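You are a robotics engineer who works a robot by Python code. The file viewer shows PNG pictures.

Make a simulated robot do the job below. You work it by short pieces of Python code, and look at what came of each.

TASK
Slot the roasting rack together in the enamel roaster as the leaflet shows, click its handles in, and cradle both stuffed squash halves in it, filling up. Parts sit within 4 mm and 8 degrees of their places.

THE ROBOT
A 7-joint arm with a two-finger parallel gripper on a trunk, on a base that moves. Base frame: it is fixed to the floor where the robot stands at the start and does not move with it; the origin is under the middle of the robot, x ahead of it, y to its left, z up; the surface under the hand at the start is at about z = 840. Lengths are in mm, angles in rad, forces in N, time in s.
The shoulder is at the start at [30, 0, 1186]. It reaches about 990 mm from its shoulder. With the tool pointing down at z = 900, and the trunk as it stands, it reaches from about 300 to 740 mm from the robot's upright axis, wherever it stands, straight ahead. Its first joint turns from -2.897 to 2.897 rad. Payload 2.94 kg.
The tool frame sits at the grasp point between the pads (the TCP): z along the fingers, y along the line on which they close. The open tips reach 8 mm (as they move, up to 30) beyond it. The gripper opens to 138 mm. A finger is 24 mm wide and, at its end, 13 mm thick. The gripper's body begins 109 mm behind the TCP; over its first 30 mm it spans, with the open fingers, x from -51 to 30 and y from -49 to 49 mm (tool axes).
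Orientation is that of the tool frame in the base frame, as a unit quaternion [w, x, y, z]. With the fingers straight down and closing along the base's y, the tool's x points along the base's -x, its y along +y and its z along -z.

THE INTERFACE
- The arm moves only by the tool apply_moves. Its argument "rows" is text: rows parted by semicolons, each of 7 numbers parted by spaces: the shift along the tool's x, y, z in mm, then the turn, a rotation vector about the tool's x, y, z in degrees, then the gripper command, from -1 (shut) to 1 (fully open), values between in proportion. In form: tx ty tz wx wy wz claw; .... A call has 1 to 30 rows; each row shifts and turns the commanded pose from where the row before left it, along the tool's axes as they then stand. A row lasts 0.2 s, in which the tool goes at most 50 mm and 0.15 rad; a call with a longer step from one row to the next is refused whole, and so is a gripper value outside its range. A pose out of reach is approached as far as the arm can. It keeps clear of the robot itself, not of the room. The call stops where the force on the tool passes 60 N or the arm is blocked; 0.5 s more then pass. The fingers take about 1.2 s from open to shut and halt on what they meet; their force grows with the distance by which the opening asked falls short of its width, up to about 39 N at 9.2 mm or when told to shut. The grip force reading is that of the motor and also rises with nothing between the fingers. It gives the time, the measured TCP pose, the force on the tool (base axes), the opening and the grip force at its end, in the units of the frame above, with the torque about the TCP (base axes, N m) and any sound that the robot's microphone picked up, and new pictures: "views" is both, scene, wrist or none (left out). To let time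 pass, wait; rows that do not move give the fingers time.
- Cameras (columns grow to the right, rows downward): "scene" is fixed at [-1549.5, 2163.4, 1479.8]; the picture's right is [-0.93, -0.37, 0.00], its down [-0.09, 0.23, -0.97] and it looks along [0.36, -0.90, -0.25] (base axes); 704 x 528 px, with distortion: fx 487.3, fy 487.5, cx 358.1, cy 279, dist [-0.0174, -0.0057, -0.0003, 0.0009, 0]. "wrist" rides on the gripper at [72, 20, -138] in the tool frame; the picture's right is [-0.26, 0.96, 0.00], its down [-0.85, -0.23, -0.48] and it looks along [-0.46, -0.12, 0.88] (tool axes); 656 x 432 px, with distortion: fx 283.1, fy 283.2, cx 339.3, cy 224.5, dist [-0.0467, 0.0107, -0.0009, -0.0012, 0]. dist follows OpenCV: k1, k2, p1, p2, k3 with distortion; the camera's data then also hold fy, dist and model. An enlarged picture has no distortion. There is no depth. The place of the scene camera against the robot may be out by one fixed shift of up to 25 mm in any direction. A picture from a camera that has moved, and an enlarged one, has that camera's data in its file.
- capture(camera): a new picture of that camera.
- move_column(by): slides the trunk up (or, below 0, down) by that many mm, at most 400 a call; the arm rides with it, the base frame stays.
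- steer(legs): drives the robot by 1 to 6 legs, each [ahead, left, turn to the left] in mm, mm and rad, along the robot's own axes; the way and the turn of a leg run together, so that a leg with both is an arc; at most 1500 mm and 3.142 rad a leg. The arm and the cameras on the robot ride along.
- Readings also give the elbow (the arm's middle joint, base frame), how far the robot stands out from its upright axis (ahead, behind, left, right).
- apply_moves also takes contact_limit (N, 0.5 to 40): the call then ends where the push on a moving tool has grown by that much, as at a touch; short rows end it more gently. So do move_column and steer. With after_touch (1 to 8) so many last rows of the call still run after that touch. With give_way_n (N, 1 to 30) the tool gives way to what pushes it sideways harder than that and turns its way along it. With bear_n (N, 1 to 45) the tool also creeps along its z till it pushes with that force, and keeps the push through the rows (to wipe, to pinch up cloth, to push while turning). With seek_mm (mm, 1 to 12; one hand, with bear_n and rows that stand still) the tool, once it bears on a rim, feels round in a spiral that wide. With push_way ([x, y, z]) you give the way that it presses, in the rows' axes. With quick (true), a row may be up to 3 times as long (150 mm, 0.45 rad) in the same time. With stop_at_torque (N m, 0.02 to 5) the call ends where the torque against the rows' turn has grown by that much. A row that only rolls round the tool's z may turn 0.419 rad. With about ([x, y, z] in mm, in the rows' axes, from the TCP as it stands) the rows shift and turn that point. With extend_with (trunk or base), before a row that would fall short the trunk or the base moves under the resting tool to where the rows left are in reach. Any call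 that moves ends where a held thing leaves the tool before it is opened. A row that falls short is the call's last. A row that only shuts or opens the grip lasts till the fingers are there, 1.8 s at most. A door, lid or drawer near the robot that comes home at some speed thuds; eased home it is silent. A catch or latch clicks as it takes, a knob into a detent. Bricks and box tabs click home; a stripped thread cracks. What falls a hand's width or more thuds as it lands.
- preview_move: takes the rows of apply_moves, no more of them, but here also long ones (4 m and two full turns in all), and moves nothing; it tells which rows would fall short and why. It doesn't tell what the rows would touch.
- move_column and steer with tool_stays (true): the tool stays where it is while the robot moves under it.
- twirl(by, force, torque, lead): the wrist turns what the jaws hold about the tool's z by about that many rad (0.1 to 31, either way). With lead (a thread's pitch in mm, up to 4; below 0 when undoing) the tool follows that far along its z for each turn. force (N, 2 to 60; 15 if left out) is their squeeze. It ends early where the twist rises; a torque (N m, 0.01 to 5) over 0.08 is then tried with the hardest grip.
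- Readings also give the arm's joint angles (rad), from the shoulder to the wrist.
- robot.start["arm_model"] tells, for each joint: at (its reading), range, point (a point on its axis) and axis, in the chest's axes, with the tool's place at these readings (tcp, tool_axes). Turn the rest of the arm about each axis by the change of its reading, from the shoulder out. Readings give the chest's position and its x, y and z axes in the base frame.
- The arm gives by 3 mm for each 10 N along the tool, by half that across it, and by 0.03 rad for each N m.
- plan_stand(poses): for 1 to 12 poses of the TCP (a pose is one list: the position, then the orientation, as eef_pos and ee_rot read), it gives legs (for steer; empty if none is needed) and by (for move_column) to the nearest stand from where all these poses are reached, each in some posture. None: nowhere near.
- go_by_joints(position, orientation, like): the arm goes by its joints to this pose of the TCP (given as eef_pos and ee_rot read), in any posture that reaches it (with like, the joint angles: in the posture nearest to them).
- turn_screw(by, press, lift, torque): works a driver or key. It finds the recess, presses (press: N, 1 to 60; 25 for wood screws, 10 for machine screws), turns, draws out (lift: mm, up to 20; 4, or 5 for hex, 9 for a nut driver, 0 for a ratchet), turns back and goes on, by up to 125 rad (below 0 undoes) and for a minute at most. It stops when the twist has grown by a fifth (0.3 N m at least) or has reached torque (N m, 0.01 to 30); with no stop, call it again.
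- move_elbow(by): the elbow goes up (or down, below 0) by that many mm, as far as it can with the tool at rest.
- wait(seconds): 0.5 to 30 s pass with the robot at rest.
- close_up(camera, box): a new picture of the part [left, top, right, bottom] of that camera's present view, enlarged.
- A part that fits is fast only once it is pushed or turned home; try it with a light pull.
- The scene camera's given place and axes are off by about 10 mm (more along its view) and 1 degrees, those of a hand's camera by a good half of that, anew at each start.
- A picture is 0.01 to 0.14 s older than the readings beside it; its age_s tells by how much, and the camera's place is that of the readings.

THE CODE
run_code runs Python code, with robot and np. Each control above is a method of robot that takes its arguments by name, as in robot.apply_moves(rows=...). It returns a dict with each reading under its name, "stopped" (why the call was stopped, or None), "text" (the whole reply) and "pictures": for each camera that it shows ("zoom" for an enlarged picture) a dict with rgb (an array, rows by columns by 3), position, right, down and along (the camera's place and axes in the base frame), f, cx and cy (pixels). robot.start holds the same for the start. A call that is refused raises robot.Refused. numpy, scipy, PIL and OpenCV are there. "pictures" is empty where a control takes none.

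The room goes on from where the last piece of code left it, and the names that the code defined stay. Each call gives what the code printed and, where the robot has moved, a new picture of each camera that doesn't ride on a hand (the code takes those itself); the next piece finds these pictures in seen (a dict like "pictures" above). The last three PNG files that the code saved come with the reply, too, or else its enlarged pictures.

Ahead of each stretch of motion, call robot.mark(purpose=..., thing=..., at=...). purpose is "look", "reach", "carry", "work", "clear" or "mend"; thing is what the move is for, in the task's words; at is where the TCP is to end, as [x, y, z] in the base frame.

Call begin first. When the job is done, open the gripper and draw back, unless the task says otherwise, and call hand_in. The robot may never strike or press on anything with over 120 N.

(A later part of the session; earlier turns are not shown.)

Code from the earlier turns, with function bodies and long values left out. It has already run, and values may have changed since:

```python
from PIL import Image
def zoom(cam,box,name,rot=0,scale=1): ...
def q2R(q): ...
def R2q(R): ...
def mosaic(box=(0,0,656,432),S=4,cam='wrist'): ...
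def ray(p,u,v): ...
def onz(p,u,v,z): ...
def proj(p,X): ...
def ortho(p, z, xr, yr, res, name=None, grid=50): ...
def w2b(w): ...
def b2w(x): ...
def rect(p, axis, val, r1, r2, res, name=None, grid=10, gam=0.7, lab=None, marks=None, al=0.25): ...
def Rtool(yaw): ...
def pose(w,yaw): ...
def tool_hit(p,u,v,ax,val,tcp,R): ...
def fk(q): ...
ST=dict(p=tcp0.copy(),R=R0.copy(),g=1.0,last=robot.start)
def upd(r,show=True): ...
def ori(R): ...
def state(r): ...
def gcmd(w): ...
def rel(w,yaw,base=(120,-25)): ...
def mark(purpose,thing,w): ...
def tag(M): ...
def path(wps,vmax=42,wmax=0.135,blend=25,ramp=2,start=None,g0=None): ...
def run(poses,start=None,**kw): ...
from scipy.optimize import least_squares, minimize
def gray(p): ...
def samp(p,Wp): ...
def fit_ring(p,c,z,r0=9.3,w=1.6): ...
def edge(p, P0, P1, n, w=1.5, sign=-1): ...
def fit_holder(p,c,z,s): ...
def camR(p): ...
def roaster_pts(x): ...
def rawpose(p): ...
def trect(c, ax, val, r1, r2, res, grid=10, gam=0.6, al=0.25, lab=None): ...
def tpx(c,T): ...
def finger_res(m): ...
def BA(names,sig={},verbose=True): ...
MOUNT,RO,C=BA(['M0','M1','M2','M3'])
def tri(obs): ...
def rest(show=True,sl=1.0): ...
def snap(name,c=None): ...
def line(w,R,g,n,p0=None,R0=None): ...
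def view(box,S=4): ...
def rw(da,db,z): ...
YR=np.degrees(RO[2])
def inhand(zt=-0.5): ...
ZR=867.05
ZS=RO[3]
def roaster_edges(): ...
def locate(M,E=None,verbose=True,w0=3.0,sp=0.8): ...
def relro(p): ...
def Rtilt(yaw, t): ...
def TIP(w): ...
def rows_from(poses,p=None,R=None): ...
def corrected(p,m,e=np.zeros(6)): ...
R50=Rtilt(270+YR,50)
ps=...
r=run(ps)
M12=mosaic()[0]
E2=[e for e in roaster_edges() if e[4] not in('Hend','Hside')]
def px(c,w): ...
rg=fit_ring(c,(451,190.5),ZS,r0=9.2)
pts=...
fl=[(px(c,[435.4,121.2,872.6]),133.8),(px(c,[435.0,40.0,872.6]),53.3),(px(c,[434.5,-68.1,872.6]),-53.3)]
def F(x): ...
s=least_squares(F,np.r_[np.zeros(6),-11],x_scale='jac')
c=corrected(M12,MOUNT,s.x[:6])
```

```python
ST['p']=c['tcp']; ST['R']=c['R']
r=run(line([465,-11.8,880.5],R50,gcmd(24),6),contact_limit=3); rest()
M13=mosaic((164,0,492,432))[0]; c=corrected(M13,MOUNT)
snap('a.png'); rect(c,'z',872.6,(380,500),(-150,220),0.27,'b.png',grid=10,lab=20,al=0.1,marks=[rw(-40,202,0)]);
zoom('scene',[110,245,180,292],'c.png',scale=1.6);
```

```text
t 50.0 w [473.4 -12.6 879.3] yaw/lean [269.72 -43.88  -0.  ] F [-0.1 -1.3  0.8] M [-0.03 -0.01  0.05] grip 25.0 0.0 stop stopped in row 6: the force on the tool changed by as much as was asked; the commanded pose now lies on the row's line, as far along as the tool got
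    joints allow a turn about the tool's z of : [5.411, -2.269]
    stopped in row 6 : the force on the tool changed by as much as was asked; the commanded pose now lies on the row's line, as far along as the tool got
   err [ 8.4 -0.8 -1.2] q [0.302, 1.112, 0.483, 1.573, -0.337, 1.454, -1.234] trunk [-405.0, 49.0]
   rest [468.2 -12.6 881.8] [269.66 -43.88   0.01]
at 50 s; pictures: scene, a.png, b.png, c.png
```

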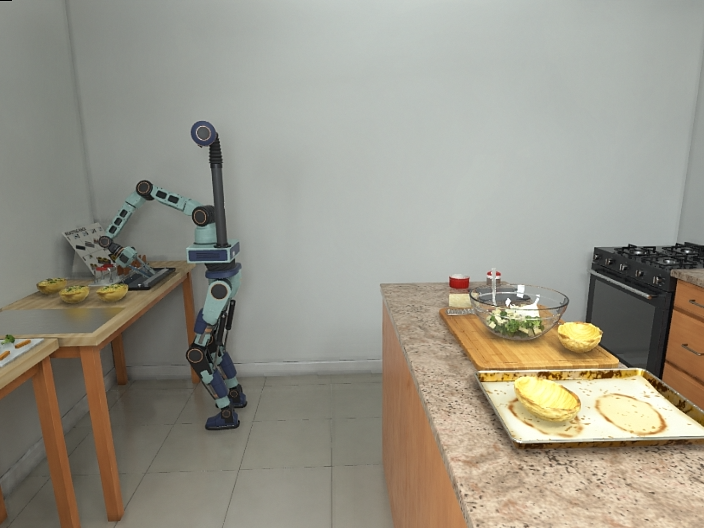

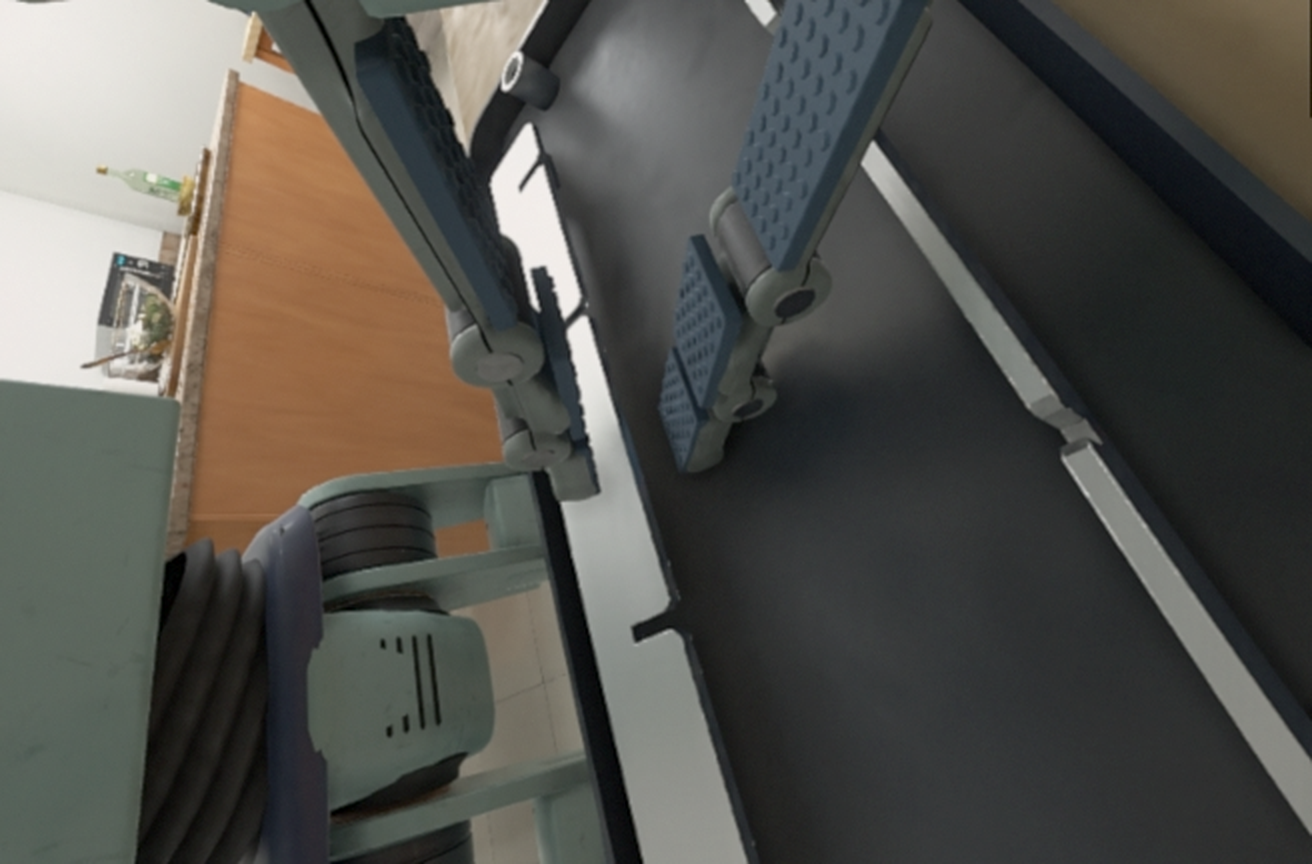

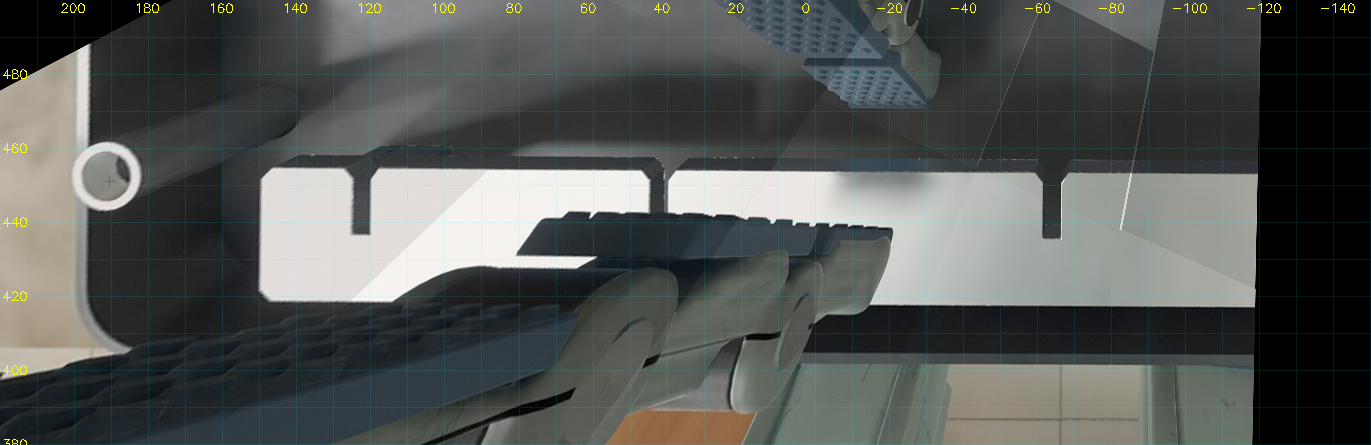

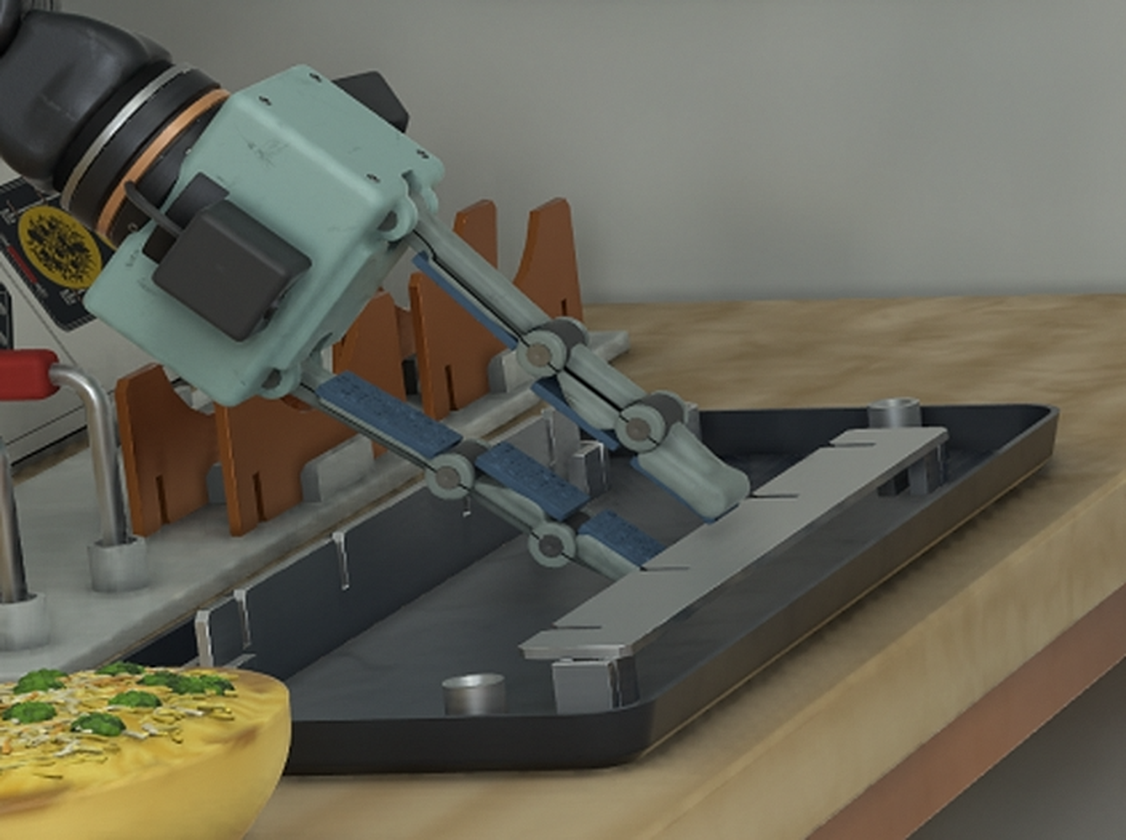

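```python
w0=b2w(ST['p']); Rk=ST['R']
ps=line(w0+[-4,1,1.5],Rk,gcmd(24),1); ps+=line(w0+[-16.9,1.5,1.5],Rk,gcmd(24),3,p0=ps[-1][0])
r=run(ps,contact_limit=5); rest()
M13=mosaic((164,0,492,432))[0]; c=corrected(M13,MOUNT)
snap('a.png'); rect(c,'z',872.6,(380,500),(-150,220),0.27,'b.png',grid=10,lab=20,al=0.1,marks=[rw(-40,202,0)]);
zoom('scene',[110,245,180,292],'c.png',scale=1.6);
```

```text
t 51.2 w [455.2  -9.8 882. ] yaw/lean [269.63 -43.72   0.12] F [0.6 0.3 0.5] M [-0.   -0.01  0.02] grip 25.0 0.2 stop None
    joints allow a turn about the tool's z of : [5.411, -2.443]
   err [ 3.9  1.3 -1.3] q [0.314, 1.08, 0.487, 1.648, -0.333, 1.41, -1.22] trunk [-405.0, 49.0]
   rest [450.5 -10.1 882.2] [269.65 -43.76  -0.03]
at 51 s; pictures: scene, a.png, b.png, c.png
```

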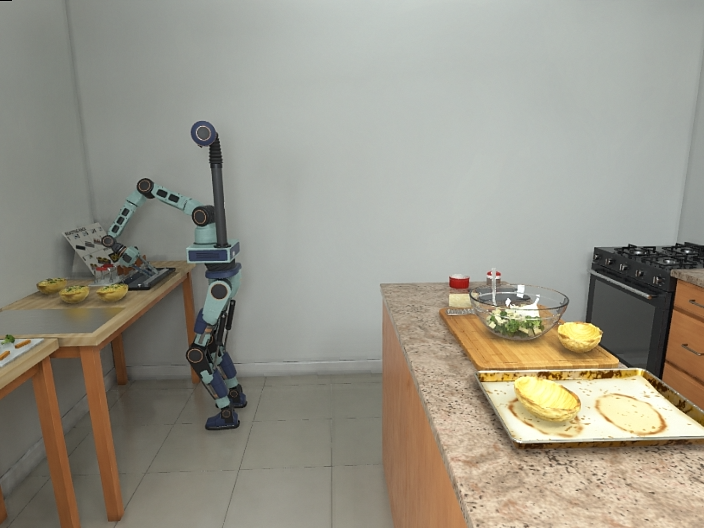

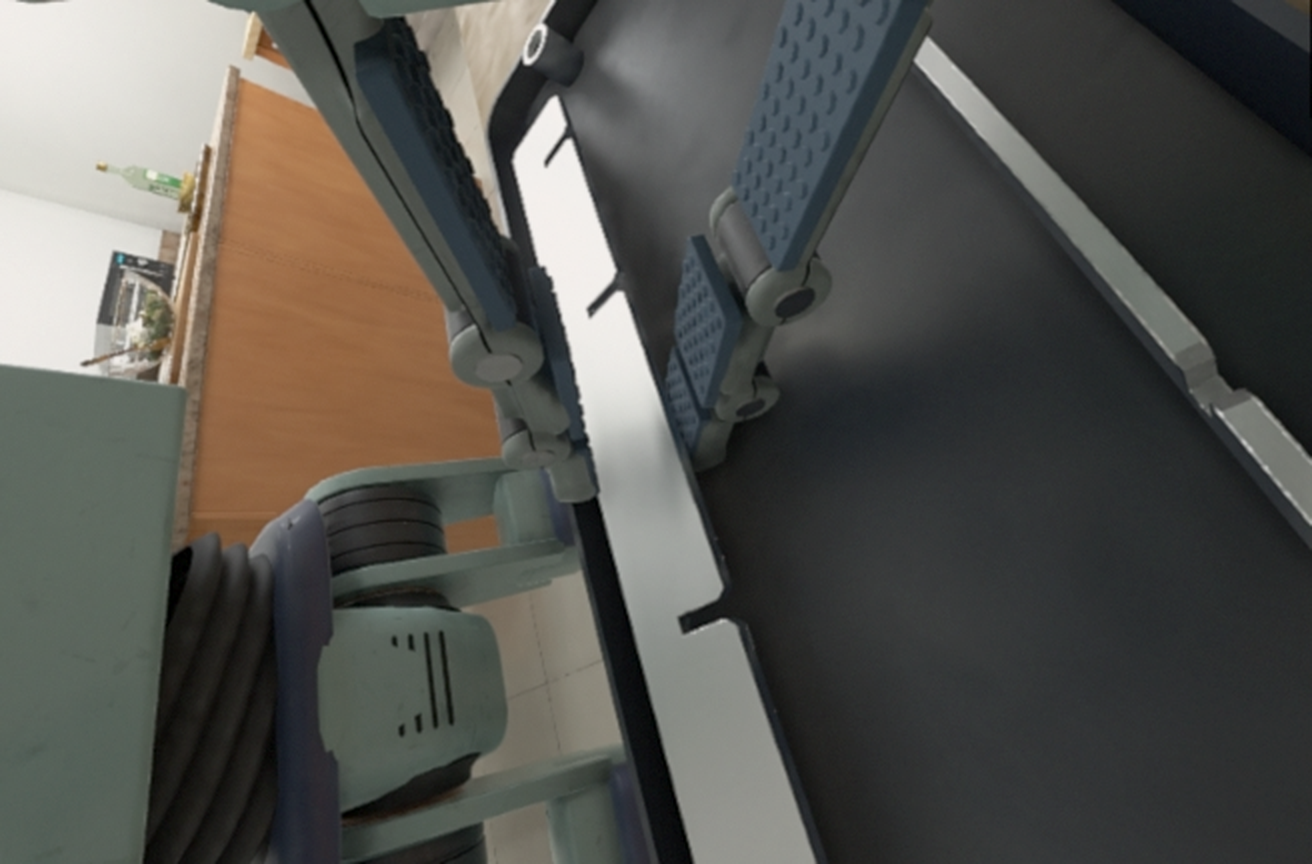

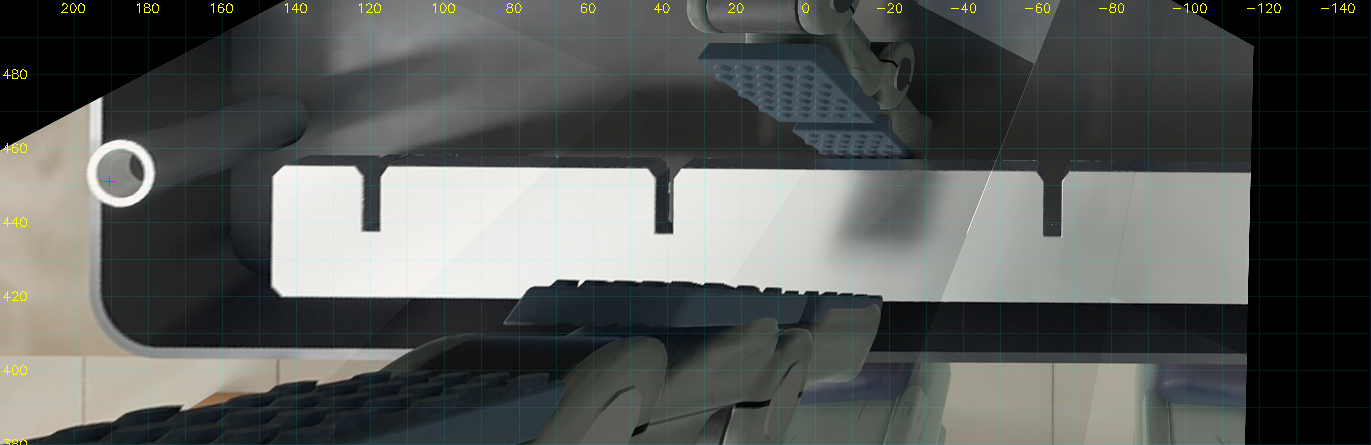

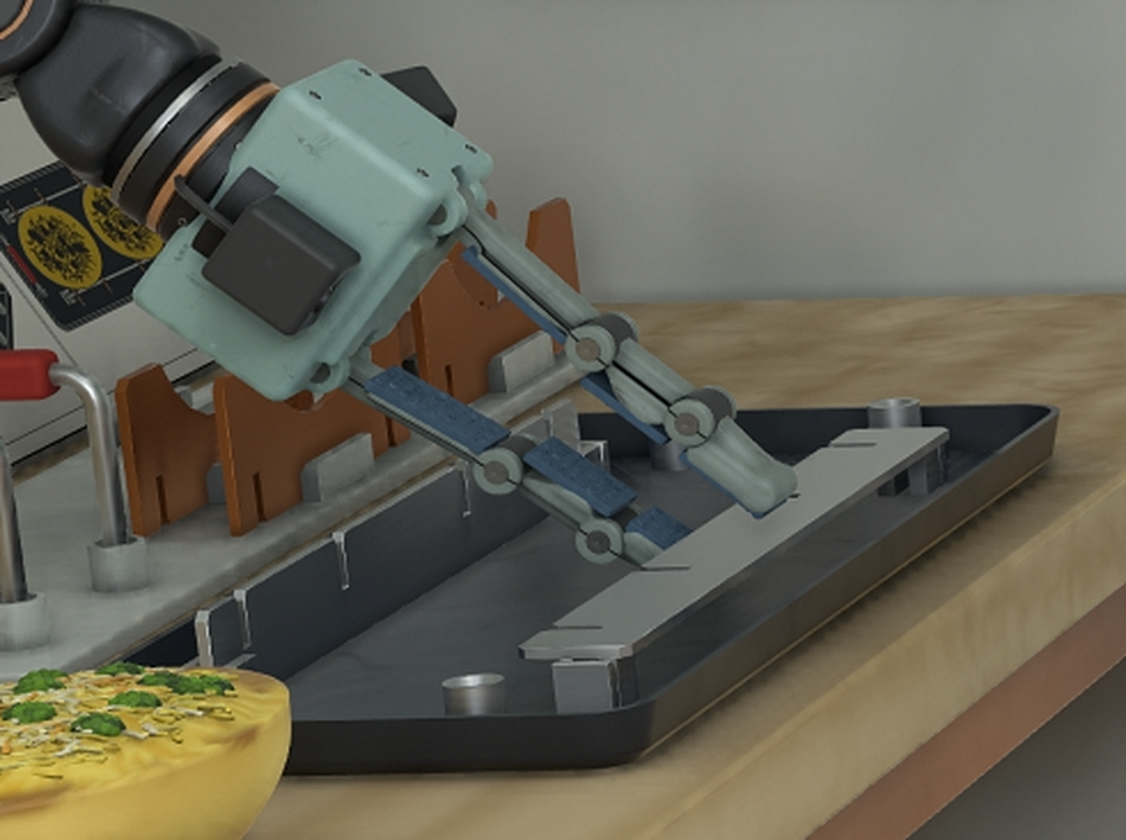

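```python
w0=b2w(ST['p']); Rk=ST['R']
seq=[((-0.5,2.5),gcmd(19.5)),((-1,5),gcmd(14)),((-1.6,8.5),gcmd(14)),((-2,10),gcmd(14)),((-2.2,12),-1),((-2.2,14),-1),((-2.2,14),-1),((-2.2,14),-1)]
r=run([(w2b(w0+[d[0],0,d[1]]),Rk,g) for d,g in seq]); rest()
snap('a.png'); cA,i1=inhand(6); Image.fromarray(i1).save('b.png')
zoom('scene',[110,245,180,292],'c.png',scale=1.6);
```

```text
t 52.8 w [453.6 -10.  896.2] yaw/lean [269.63 -43.72   0.12] F [-0.8  0.5  0.2] M [ 0.01  0.   -0.01] grip 0.0 27.9 stop None
    mean force : [0.09, -0.08, 0.62]
    joints allow a turn about the tool's z of : [5.411, -2.443]
   err [ 5.3  0.  -0. ] q [0.323, 1.045, 0.496, 1.674, -0.323, 1.419, -1.22] trunk [-405.0, 49.0]
   rest [447.2 -11.4 896.6] [269.71 -43.73  -0.04]
at 53 s; pictures: scene, a.png, b.png, c.png
```

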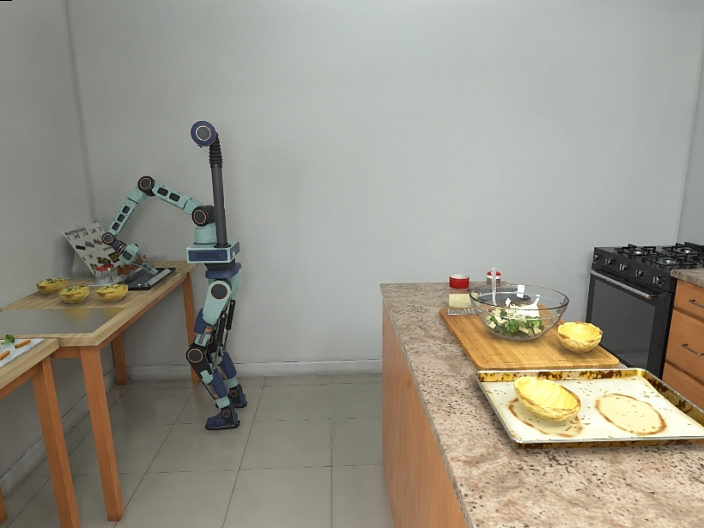

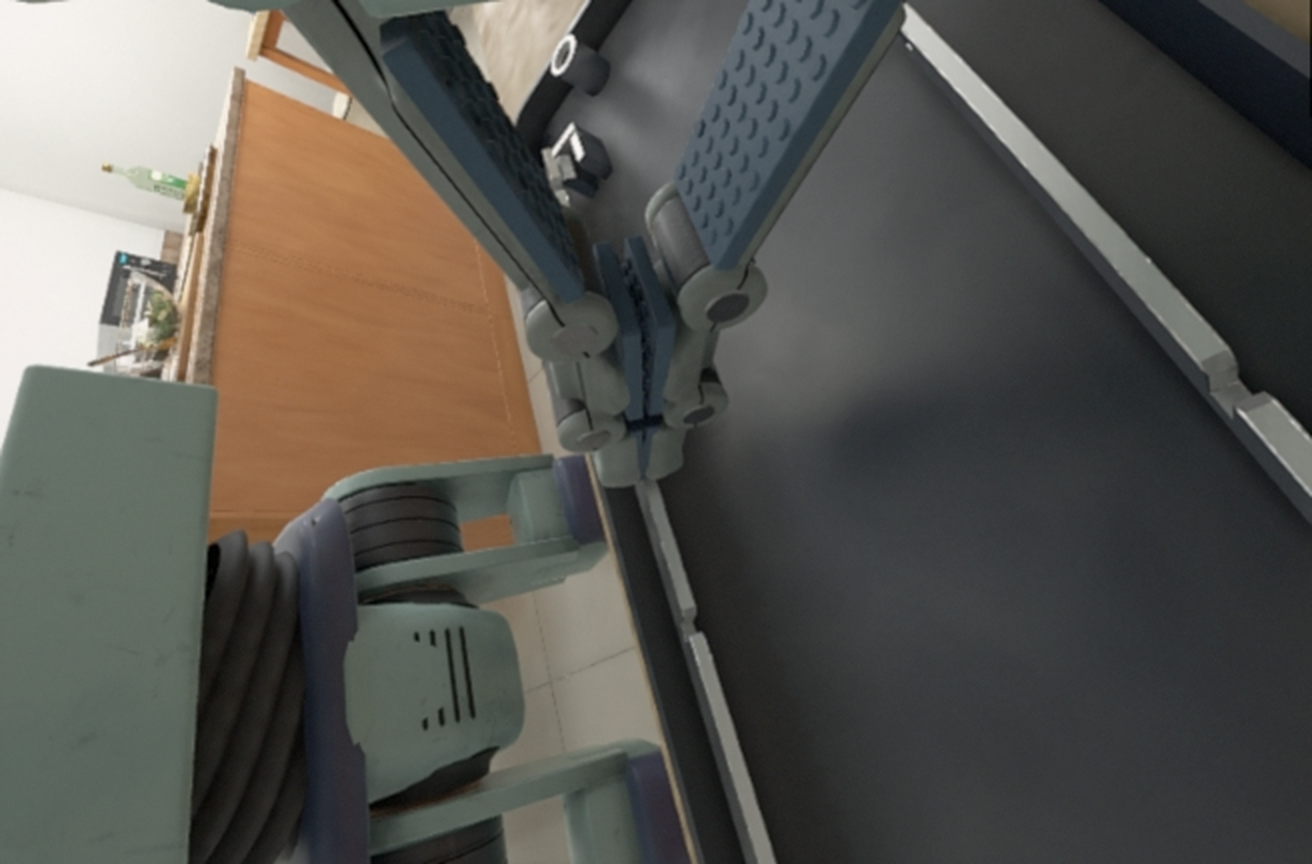

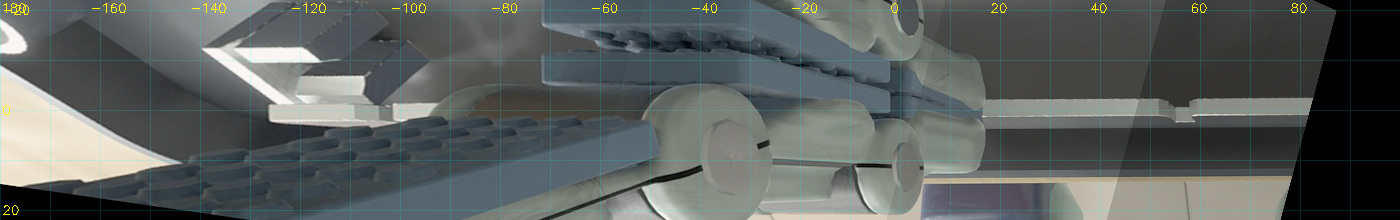

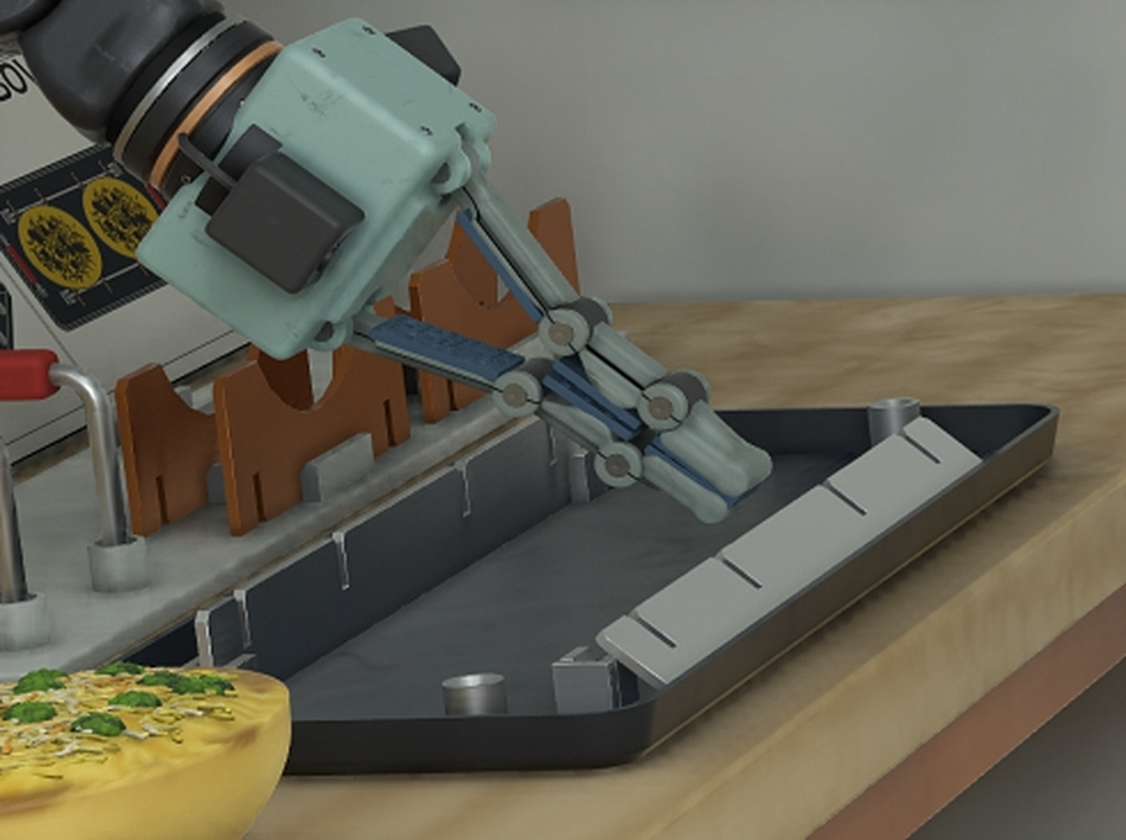

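```python
p0=ST['p']; Rk=ST['R']
mark('mend','dropped rail, leaning on the near holders',b2w(p0+Rk@[-0.4,-3,23.5]))
ps=[(p0+Rk@[-0.4,-3,0],Rk,gcmd(13))]*2+[(p0+Rk@[-0.4,-3,z],Rk,gcmd(13)) for z in(6,12,18,23.5)]
r=run(ps,contact_limit=4); rest()
snap('a.png'); cA,i1=inhand(6); Image.fromarray(i1).save('b.png')
zoom('scene',[110,245,180,292],'c.png',scale=1.6);
```

```text
t 54.5 w [437.1 -11.  878. ] yaw/lean [269.66 -43.78   0.07] F [-0.2 -1.1  0.2] M [-0.04  0.02  0.02] grip 13.1 0.1 stop None
    joints allow a turn about the tool's z of : [5.411, -2.443]
   err [ 5.9  0.1 -1.2] q [0.325, 1.063, 0.482, 1.717, -0.337, 1.361, -1.213] trunk [-405.0, 49.0]
   rest [430.3 -10.3 879.6] [269.76 -43.81  -0.09]
at 54 s; pictures: scene, a.png, b.png, c.png
```

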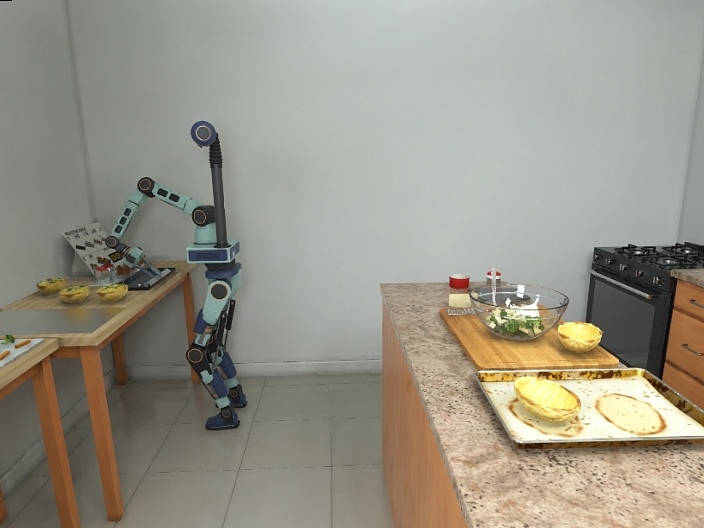

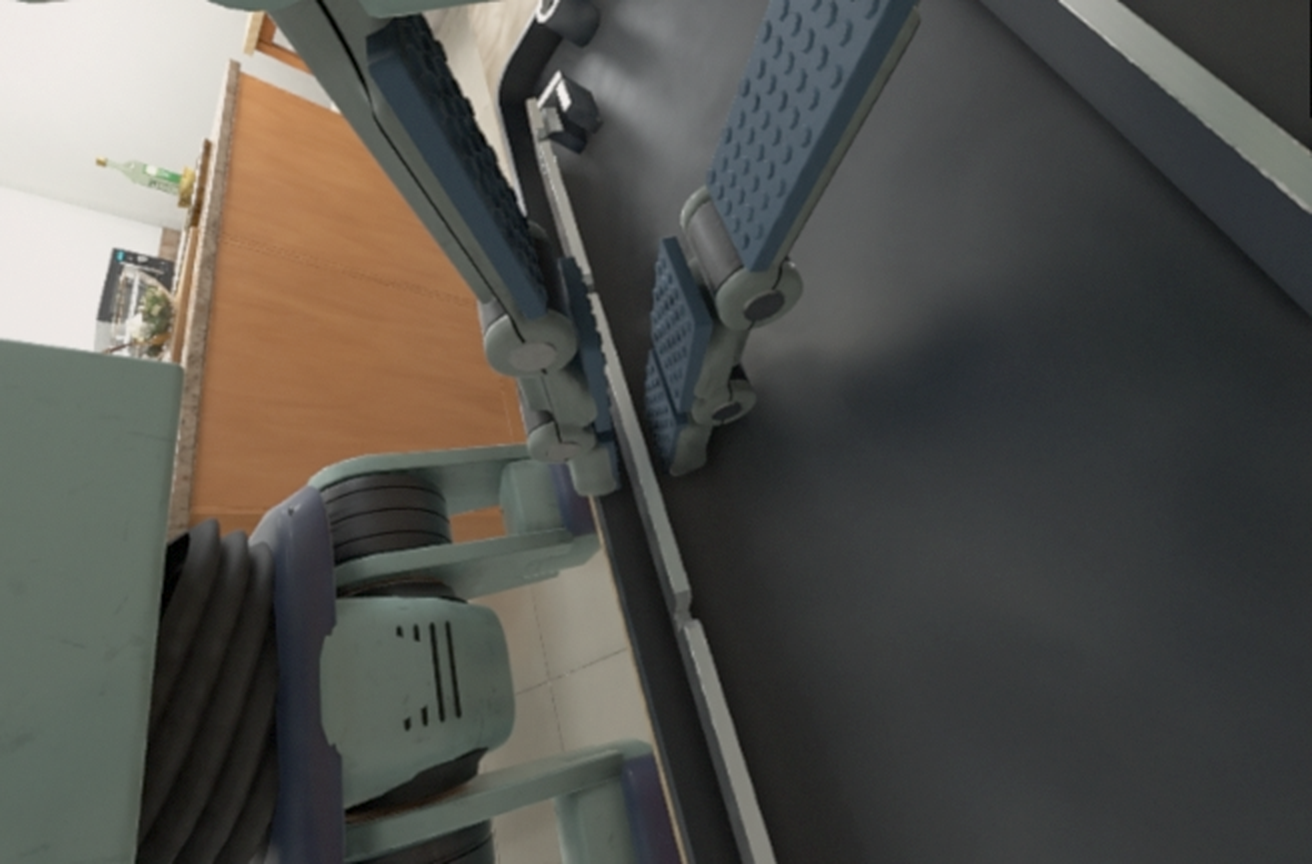

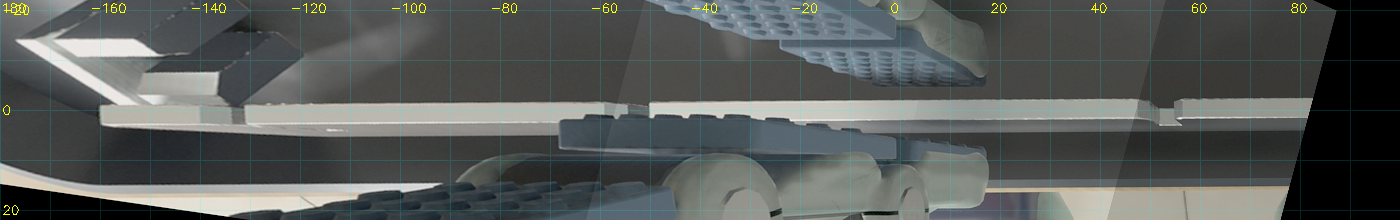

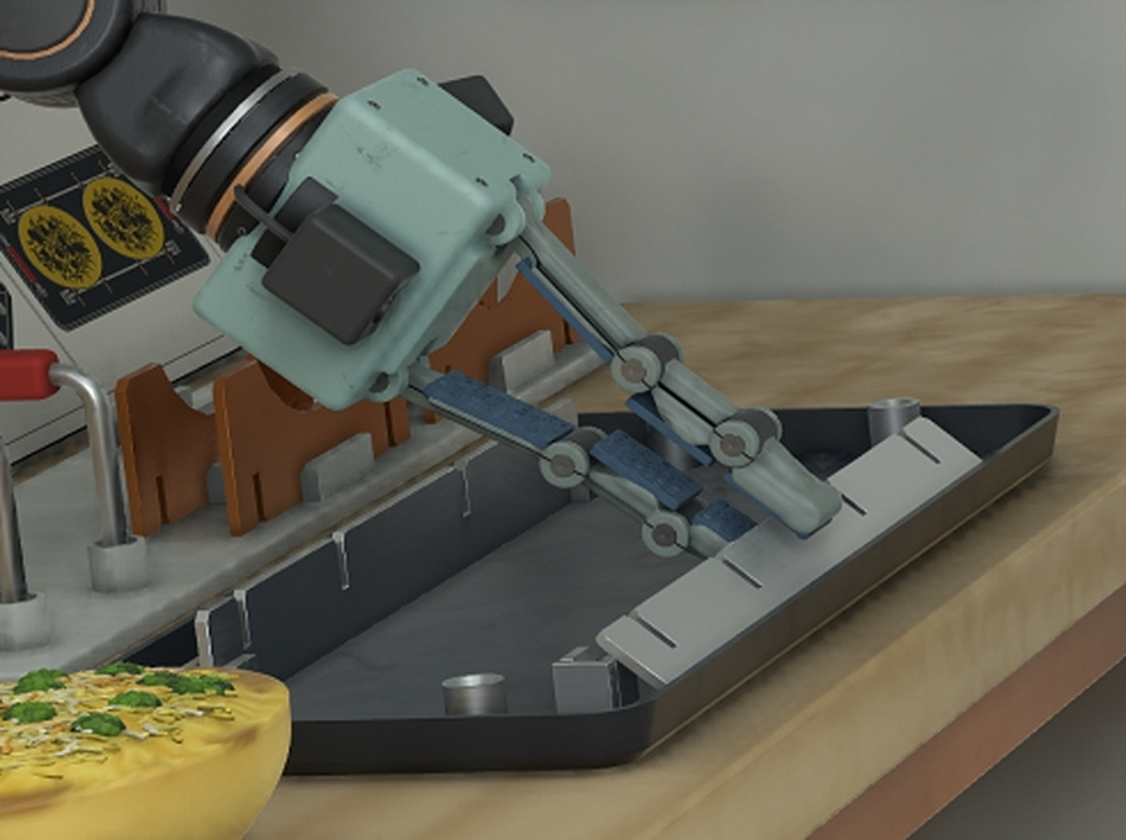

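```python
p0=ST['p']; Rk=ST['R']
r=run([(p0+Rk@[0,0.5,0],Rk,-1)]*3); rest()
assert 3<r['grip_width']<5.5
w0=b2w(ST['p']); Rt=Rtool(270+YR)
mark('carry','first rail of the roasting rack',rw(-60,0,893))
ps=path([(w0+[8,0,18],Rk,-1),(rw(-50,0,918),Rtilt(270+YR,35),-1),(rw(-60,0,923),Rt,-1)],vmax=14,wmax=0.11,blend=6,ramp=2)
print(len(ps), robot.preview_move(rows=rows_from(ps))['text'])
r=run(ps); rest(); snap('a.png')
M14=mosaic()[0]; E3=[e for e in roaster_edges() if e[4]!='near']; c=locate(M14,E=E3)
Image.fromarray(trect(c,2,5,(-22,22),(-180,100),0.2,grid=10,lab=20,al=0.15)).save('b.png')
zoom('scene',[110,245,180,292],'c.png',scale=1.6);
```

```text
t 55.6 w [436.6  -9.1 878.9] yaw/lean [269.73 -43.8   -0.08] F [-0.6 -0.2  0. ] M [-0.01 -0.04  0.02] grip 3.9 37.1 stop None
    mean force : [0.31, -0.24, 0.27]
    joints allow a turn about the tool's z of : [5.411, -2.443]
   err [ 6.7  1.2 -1.1] q [0.325, 1.061, 0.483, 1.719, -0.335, 1.361, -1.213] trunk [-405.0, 49.0]
   rest [432.  -10.7 880.2] [269.79 -43.8   -0.1 ]
12 every row is in reach
t 58.4 w [431.3  -9.6 924. ] yaw/lean [269.99  -0.32   0.07] F [-0.1  0.2 -1.9] M [-0.01  0.02 -0.02] grip 3.9 36.9 stop None
    joints allow a turn about the tool's z of : [5.585, -2.618]
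   err [0.9 1.8 1. ] q [0.435, 0.356, 0.534, 2.508, -0.506, 0.372, -1.035] trunk [-405.0, 49.0]
   rest [431.  -11.9 924. ] [270.09  -0.21   0.07]
   loc n {'far': 10, 'end': 3, 'Hside': 2, 'S': 12} of 27 med 0.03 corr [-0.53  0.62 -0.38] [0.02 0.04 0.06] -> tcp [430.51 -11.27 923.63] [270.15  -0.25   0.09]
at 58 s; pictures: scene, a.png, b.png, c.png
```

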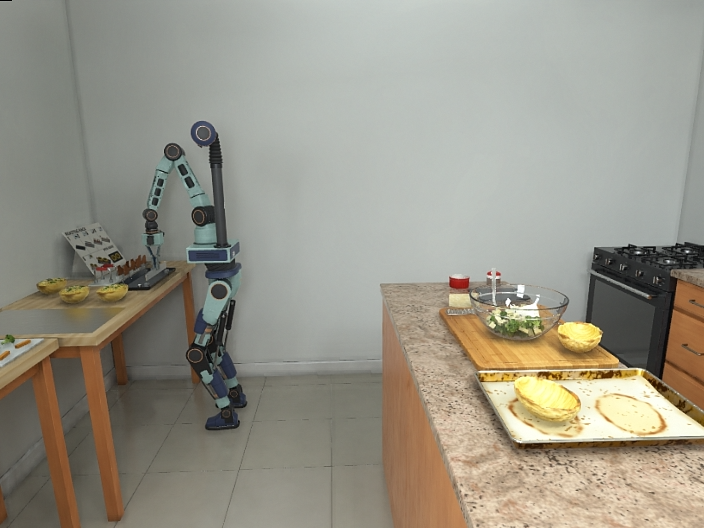

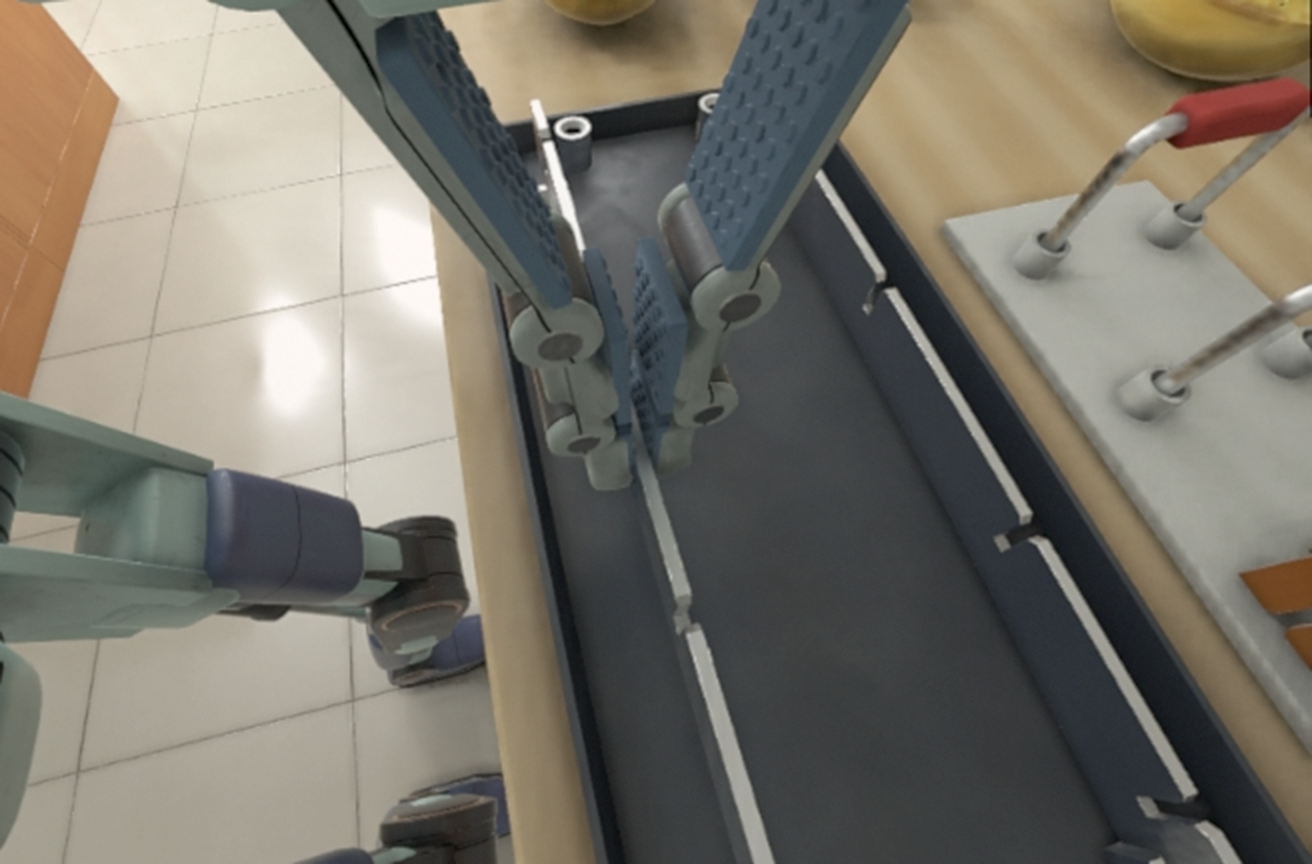

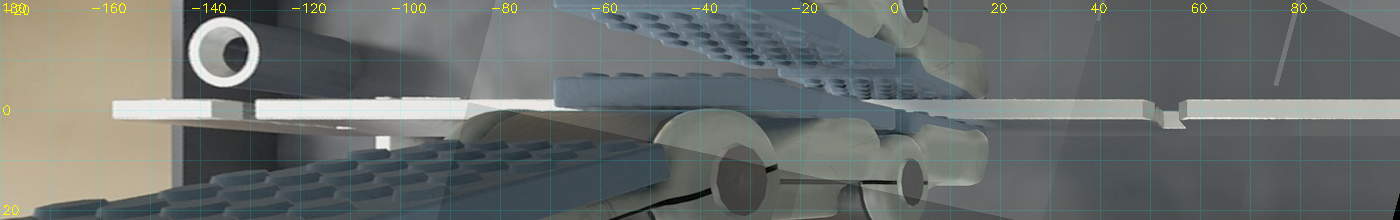

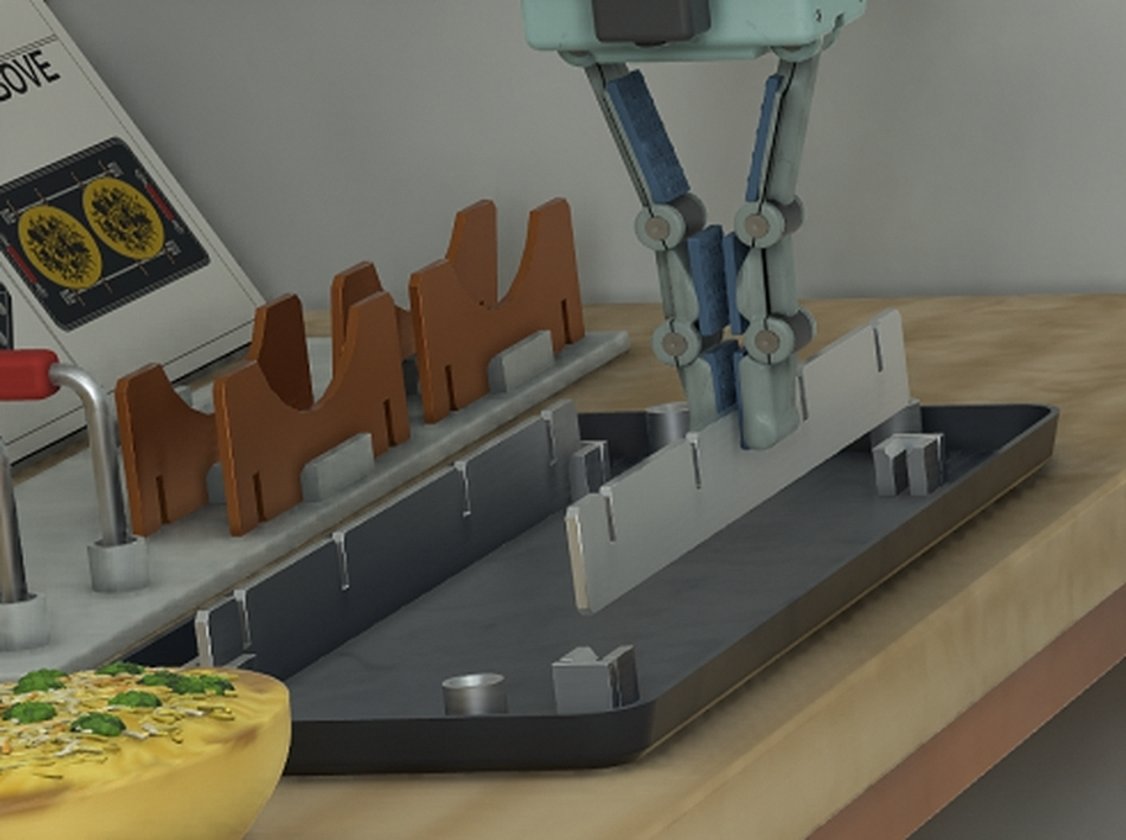

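```python
ST['p']=c['tcp']; ST['R']=c['R']
ps=line(rw(-60.3,-0.1,913),Rt,-1,2); ps+=line(rw(-60.3,-0.1,889.5),Rt,-1,6,p0=ps[-1][0],R0=Rt)
r=run(ps,contact_limit=8); rest()
M15=mosaic()[0]; c=locate(M15,E=E3)
for x in(-160.6,160.4): print(relro(c['tcp']+c['R']@[x,-0.3,41.4]).round(2))
snap('a.png'); zoom('scene',[110,245,180,292],'c.png',scale=1.6);
```

```text
t 61.0 w [429.8 -11.  892.6] yaw/lean [269.74   0.35   0.09] F [0.1 0.  1.5] M [-0.34 -0.01  0.  ] grip 3.9 36.5 stop stopped in row 8: the force on the tool changed by as much as was asked; the commanded pose now lies on the row's line, as far along as the tool got
    joints allow a turn about the tool's z of : [5.76, -2.618]
    stopped in row 8 : the force on the tool changed by as much as was asked; the commanded pose now lies on the row's line, as far along as the tool got
   err [-0.3  0.5  3.1] q [0.272, 0.442, 0.358, 2.52, -0.653, 0.248, -0.89] trunk [-405.0, 48.0]
   rest [431.  -11.2 893.2] [269.67   0.48  -0.01]
   loc n {'far': 8, 'Hend': 1, 'Hside': 4, 'S': 15} of 32 med 0.06 corr [-1.46 -0.56 -0.84] [-0.05  0.03  0.12] -> tcp [429.49 -11.72 892.32] [269.79   0.45  -0.06]
[-60.28 160.31 850.76]
[ -60.3  -160.69  851.09]
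at 61 s; pictures: scene, a.png, c.png
```

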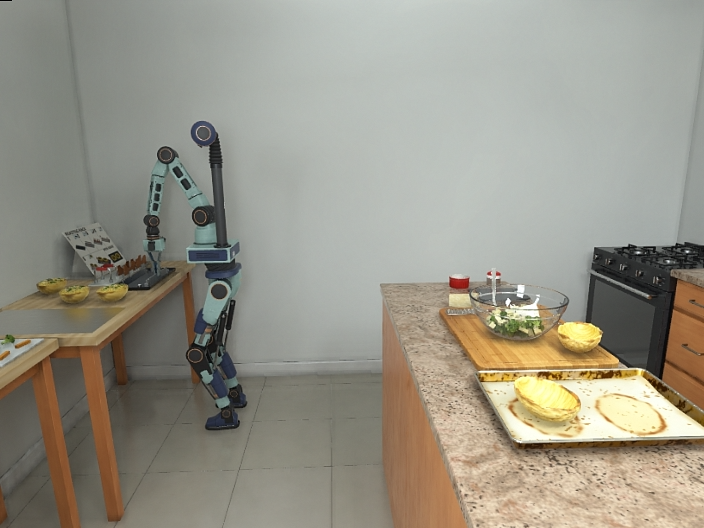

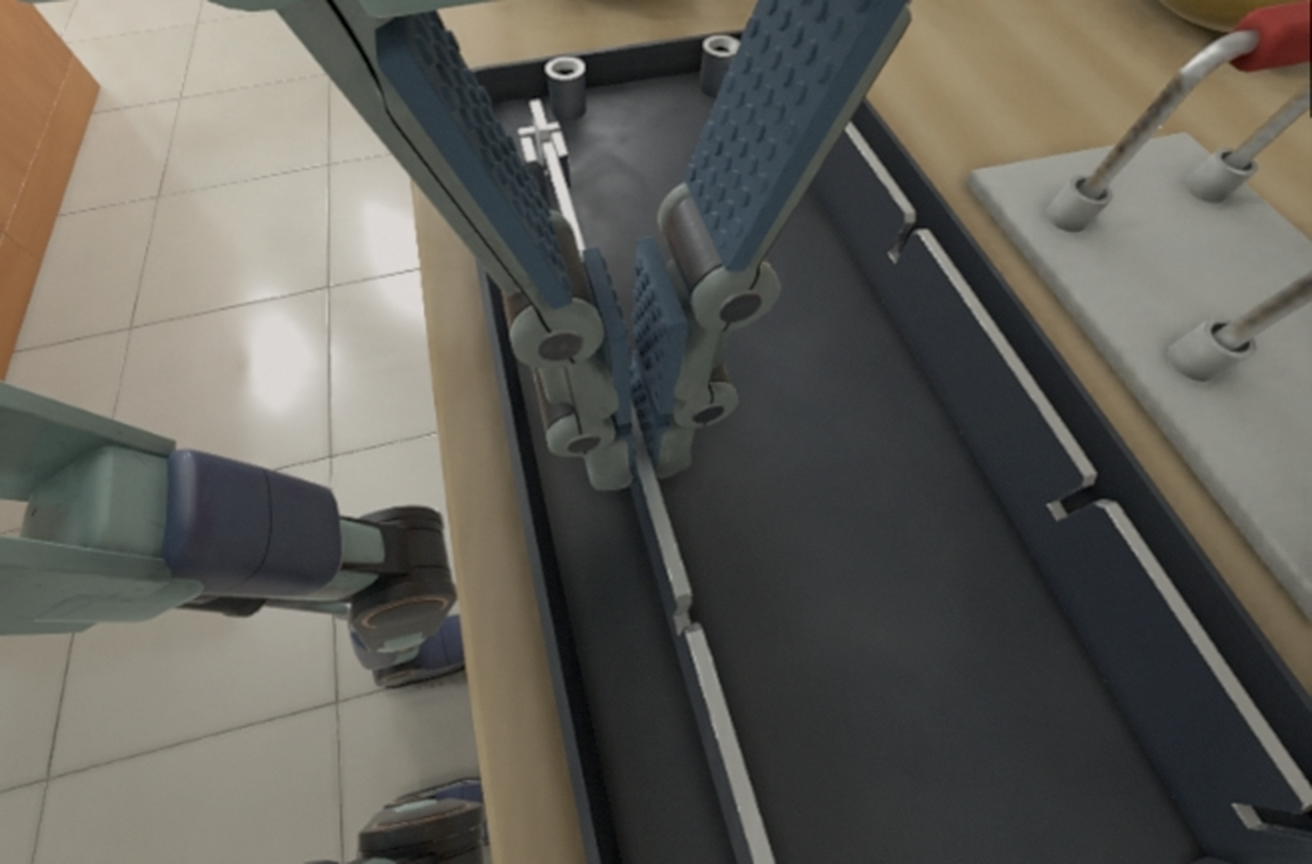

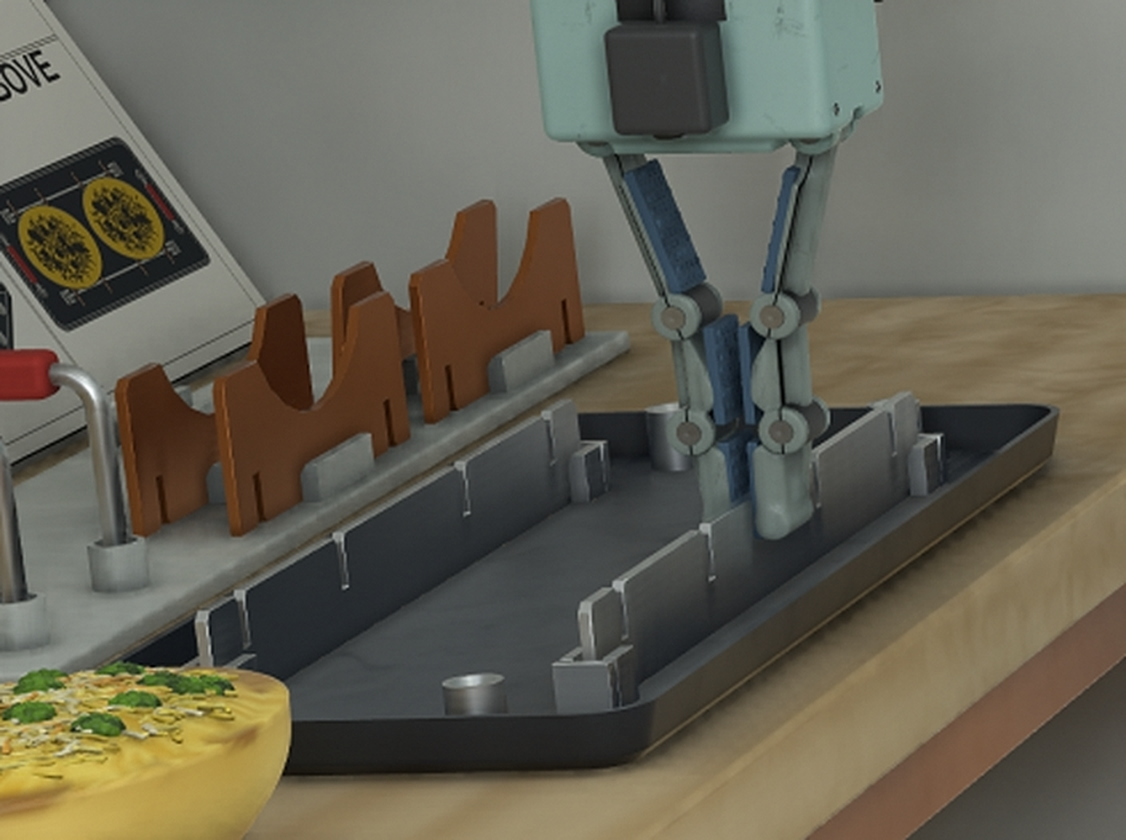

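```python
ST['p']=c['tcp']; ST['R']=c['R']; w0=b2w(ST['p'])
mark('clear','first rail of the roasting rack',w0+[0,0,50])
G14=gcmd(14); RS=Rtool(270.25)
r=run([(ST['p'],ST['R'],G14)])
mark('reach','first cradle of the roasting rack',[642.3,-175.3,891.5])
ps=path([([w0[0],w0[1],940],Rtool(269.8),G14),([600,-150,965],RS,G14),([642.3,-175.3,955],RS,G14),([642.3,-175.3,917],RS,G14)],vmax=36,blend=16,ramp=2,start=ST['cmd'])
r=run(ps,start=ST['cmd']); rest(); snap('a.png')
M16=mosaic()[0]; c=locate(M16,E=E3)
Image.fromarray(np.vstack([rect(c,'z',911.3,(620,695),(-290,-70),0.17,grid=10,lab=20,al=0.12)])).save('b.png')
rect(c,'z',887.2,(410,570),(-200,170),0.27,'c.png',grid=10,lab=20,al=0.1,marks=[rw(s,k,0) for k in(-133.8,-53.3,53.3,133.8) for s in(-60,60)]);
```

```text
t 61.5 w [428.8 -10.8 892. ] yaw/lean [269.33   0.     0.  ] F [-1.1  0.3  0.5] M [ 0.03  0.01 -0.01] grip 14.1 0.0 stop None
    mean force : [0.22, 0.16, -0.03]
    joints allow a turn about the tool's z of : [5.76, -2.618]
   err [-0.7  0.9 -0.3] q [0.281, 0.445, 0.365, 2.515, -0.642, 0.26, -0.892] trunk [-405.0, 48.0]
t 64.3 w [ 642.6 -175.9  915.8] yaw/lean [269.74  -0.25   0.39] F [-0.2  0.1 -0.8] M [ 0.01 -0.03 -0.01] grip 14.1 0.1 stop None
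    joints allow a turn about the tool's z of : [5.585, -1.92]
   err [ 0.3 -0.6 -1.2] q [0.642, 0.794, 0.492, 1.698, -0.492, 0.784, -1.497] trunk [-405.0, 48.0]
   rest [ 641.5 -175.7  913.6] [269.8   -0.46   0.43]
   loc n {'Hend': 3, 'Hside': 8, 'S': 21} of 33 med 0.06 corr [ 0.21 -0.9   0.39] [-0.11 -0.   -0.06] -> tcp [ 641.7  -176.58  913.97] [269.73  -0.46   0.32]
at 64 s; pictures: scene, a.png, b.png, c.png
```

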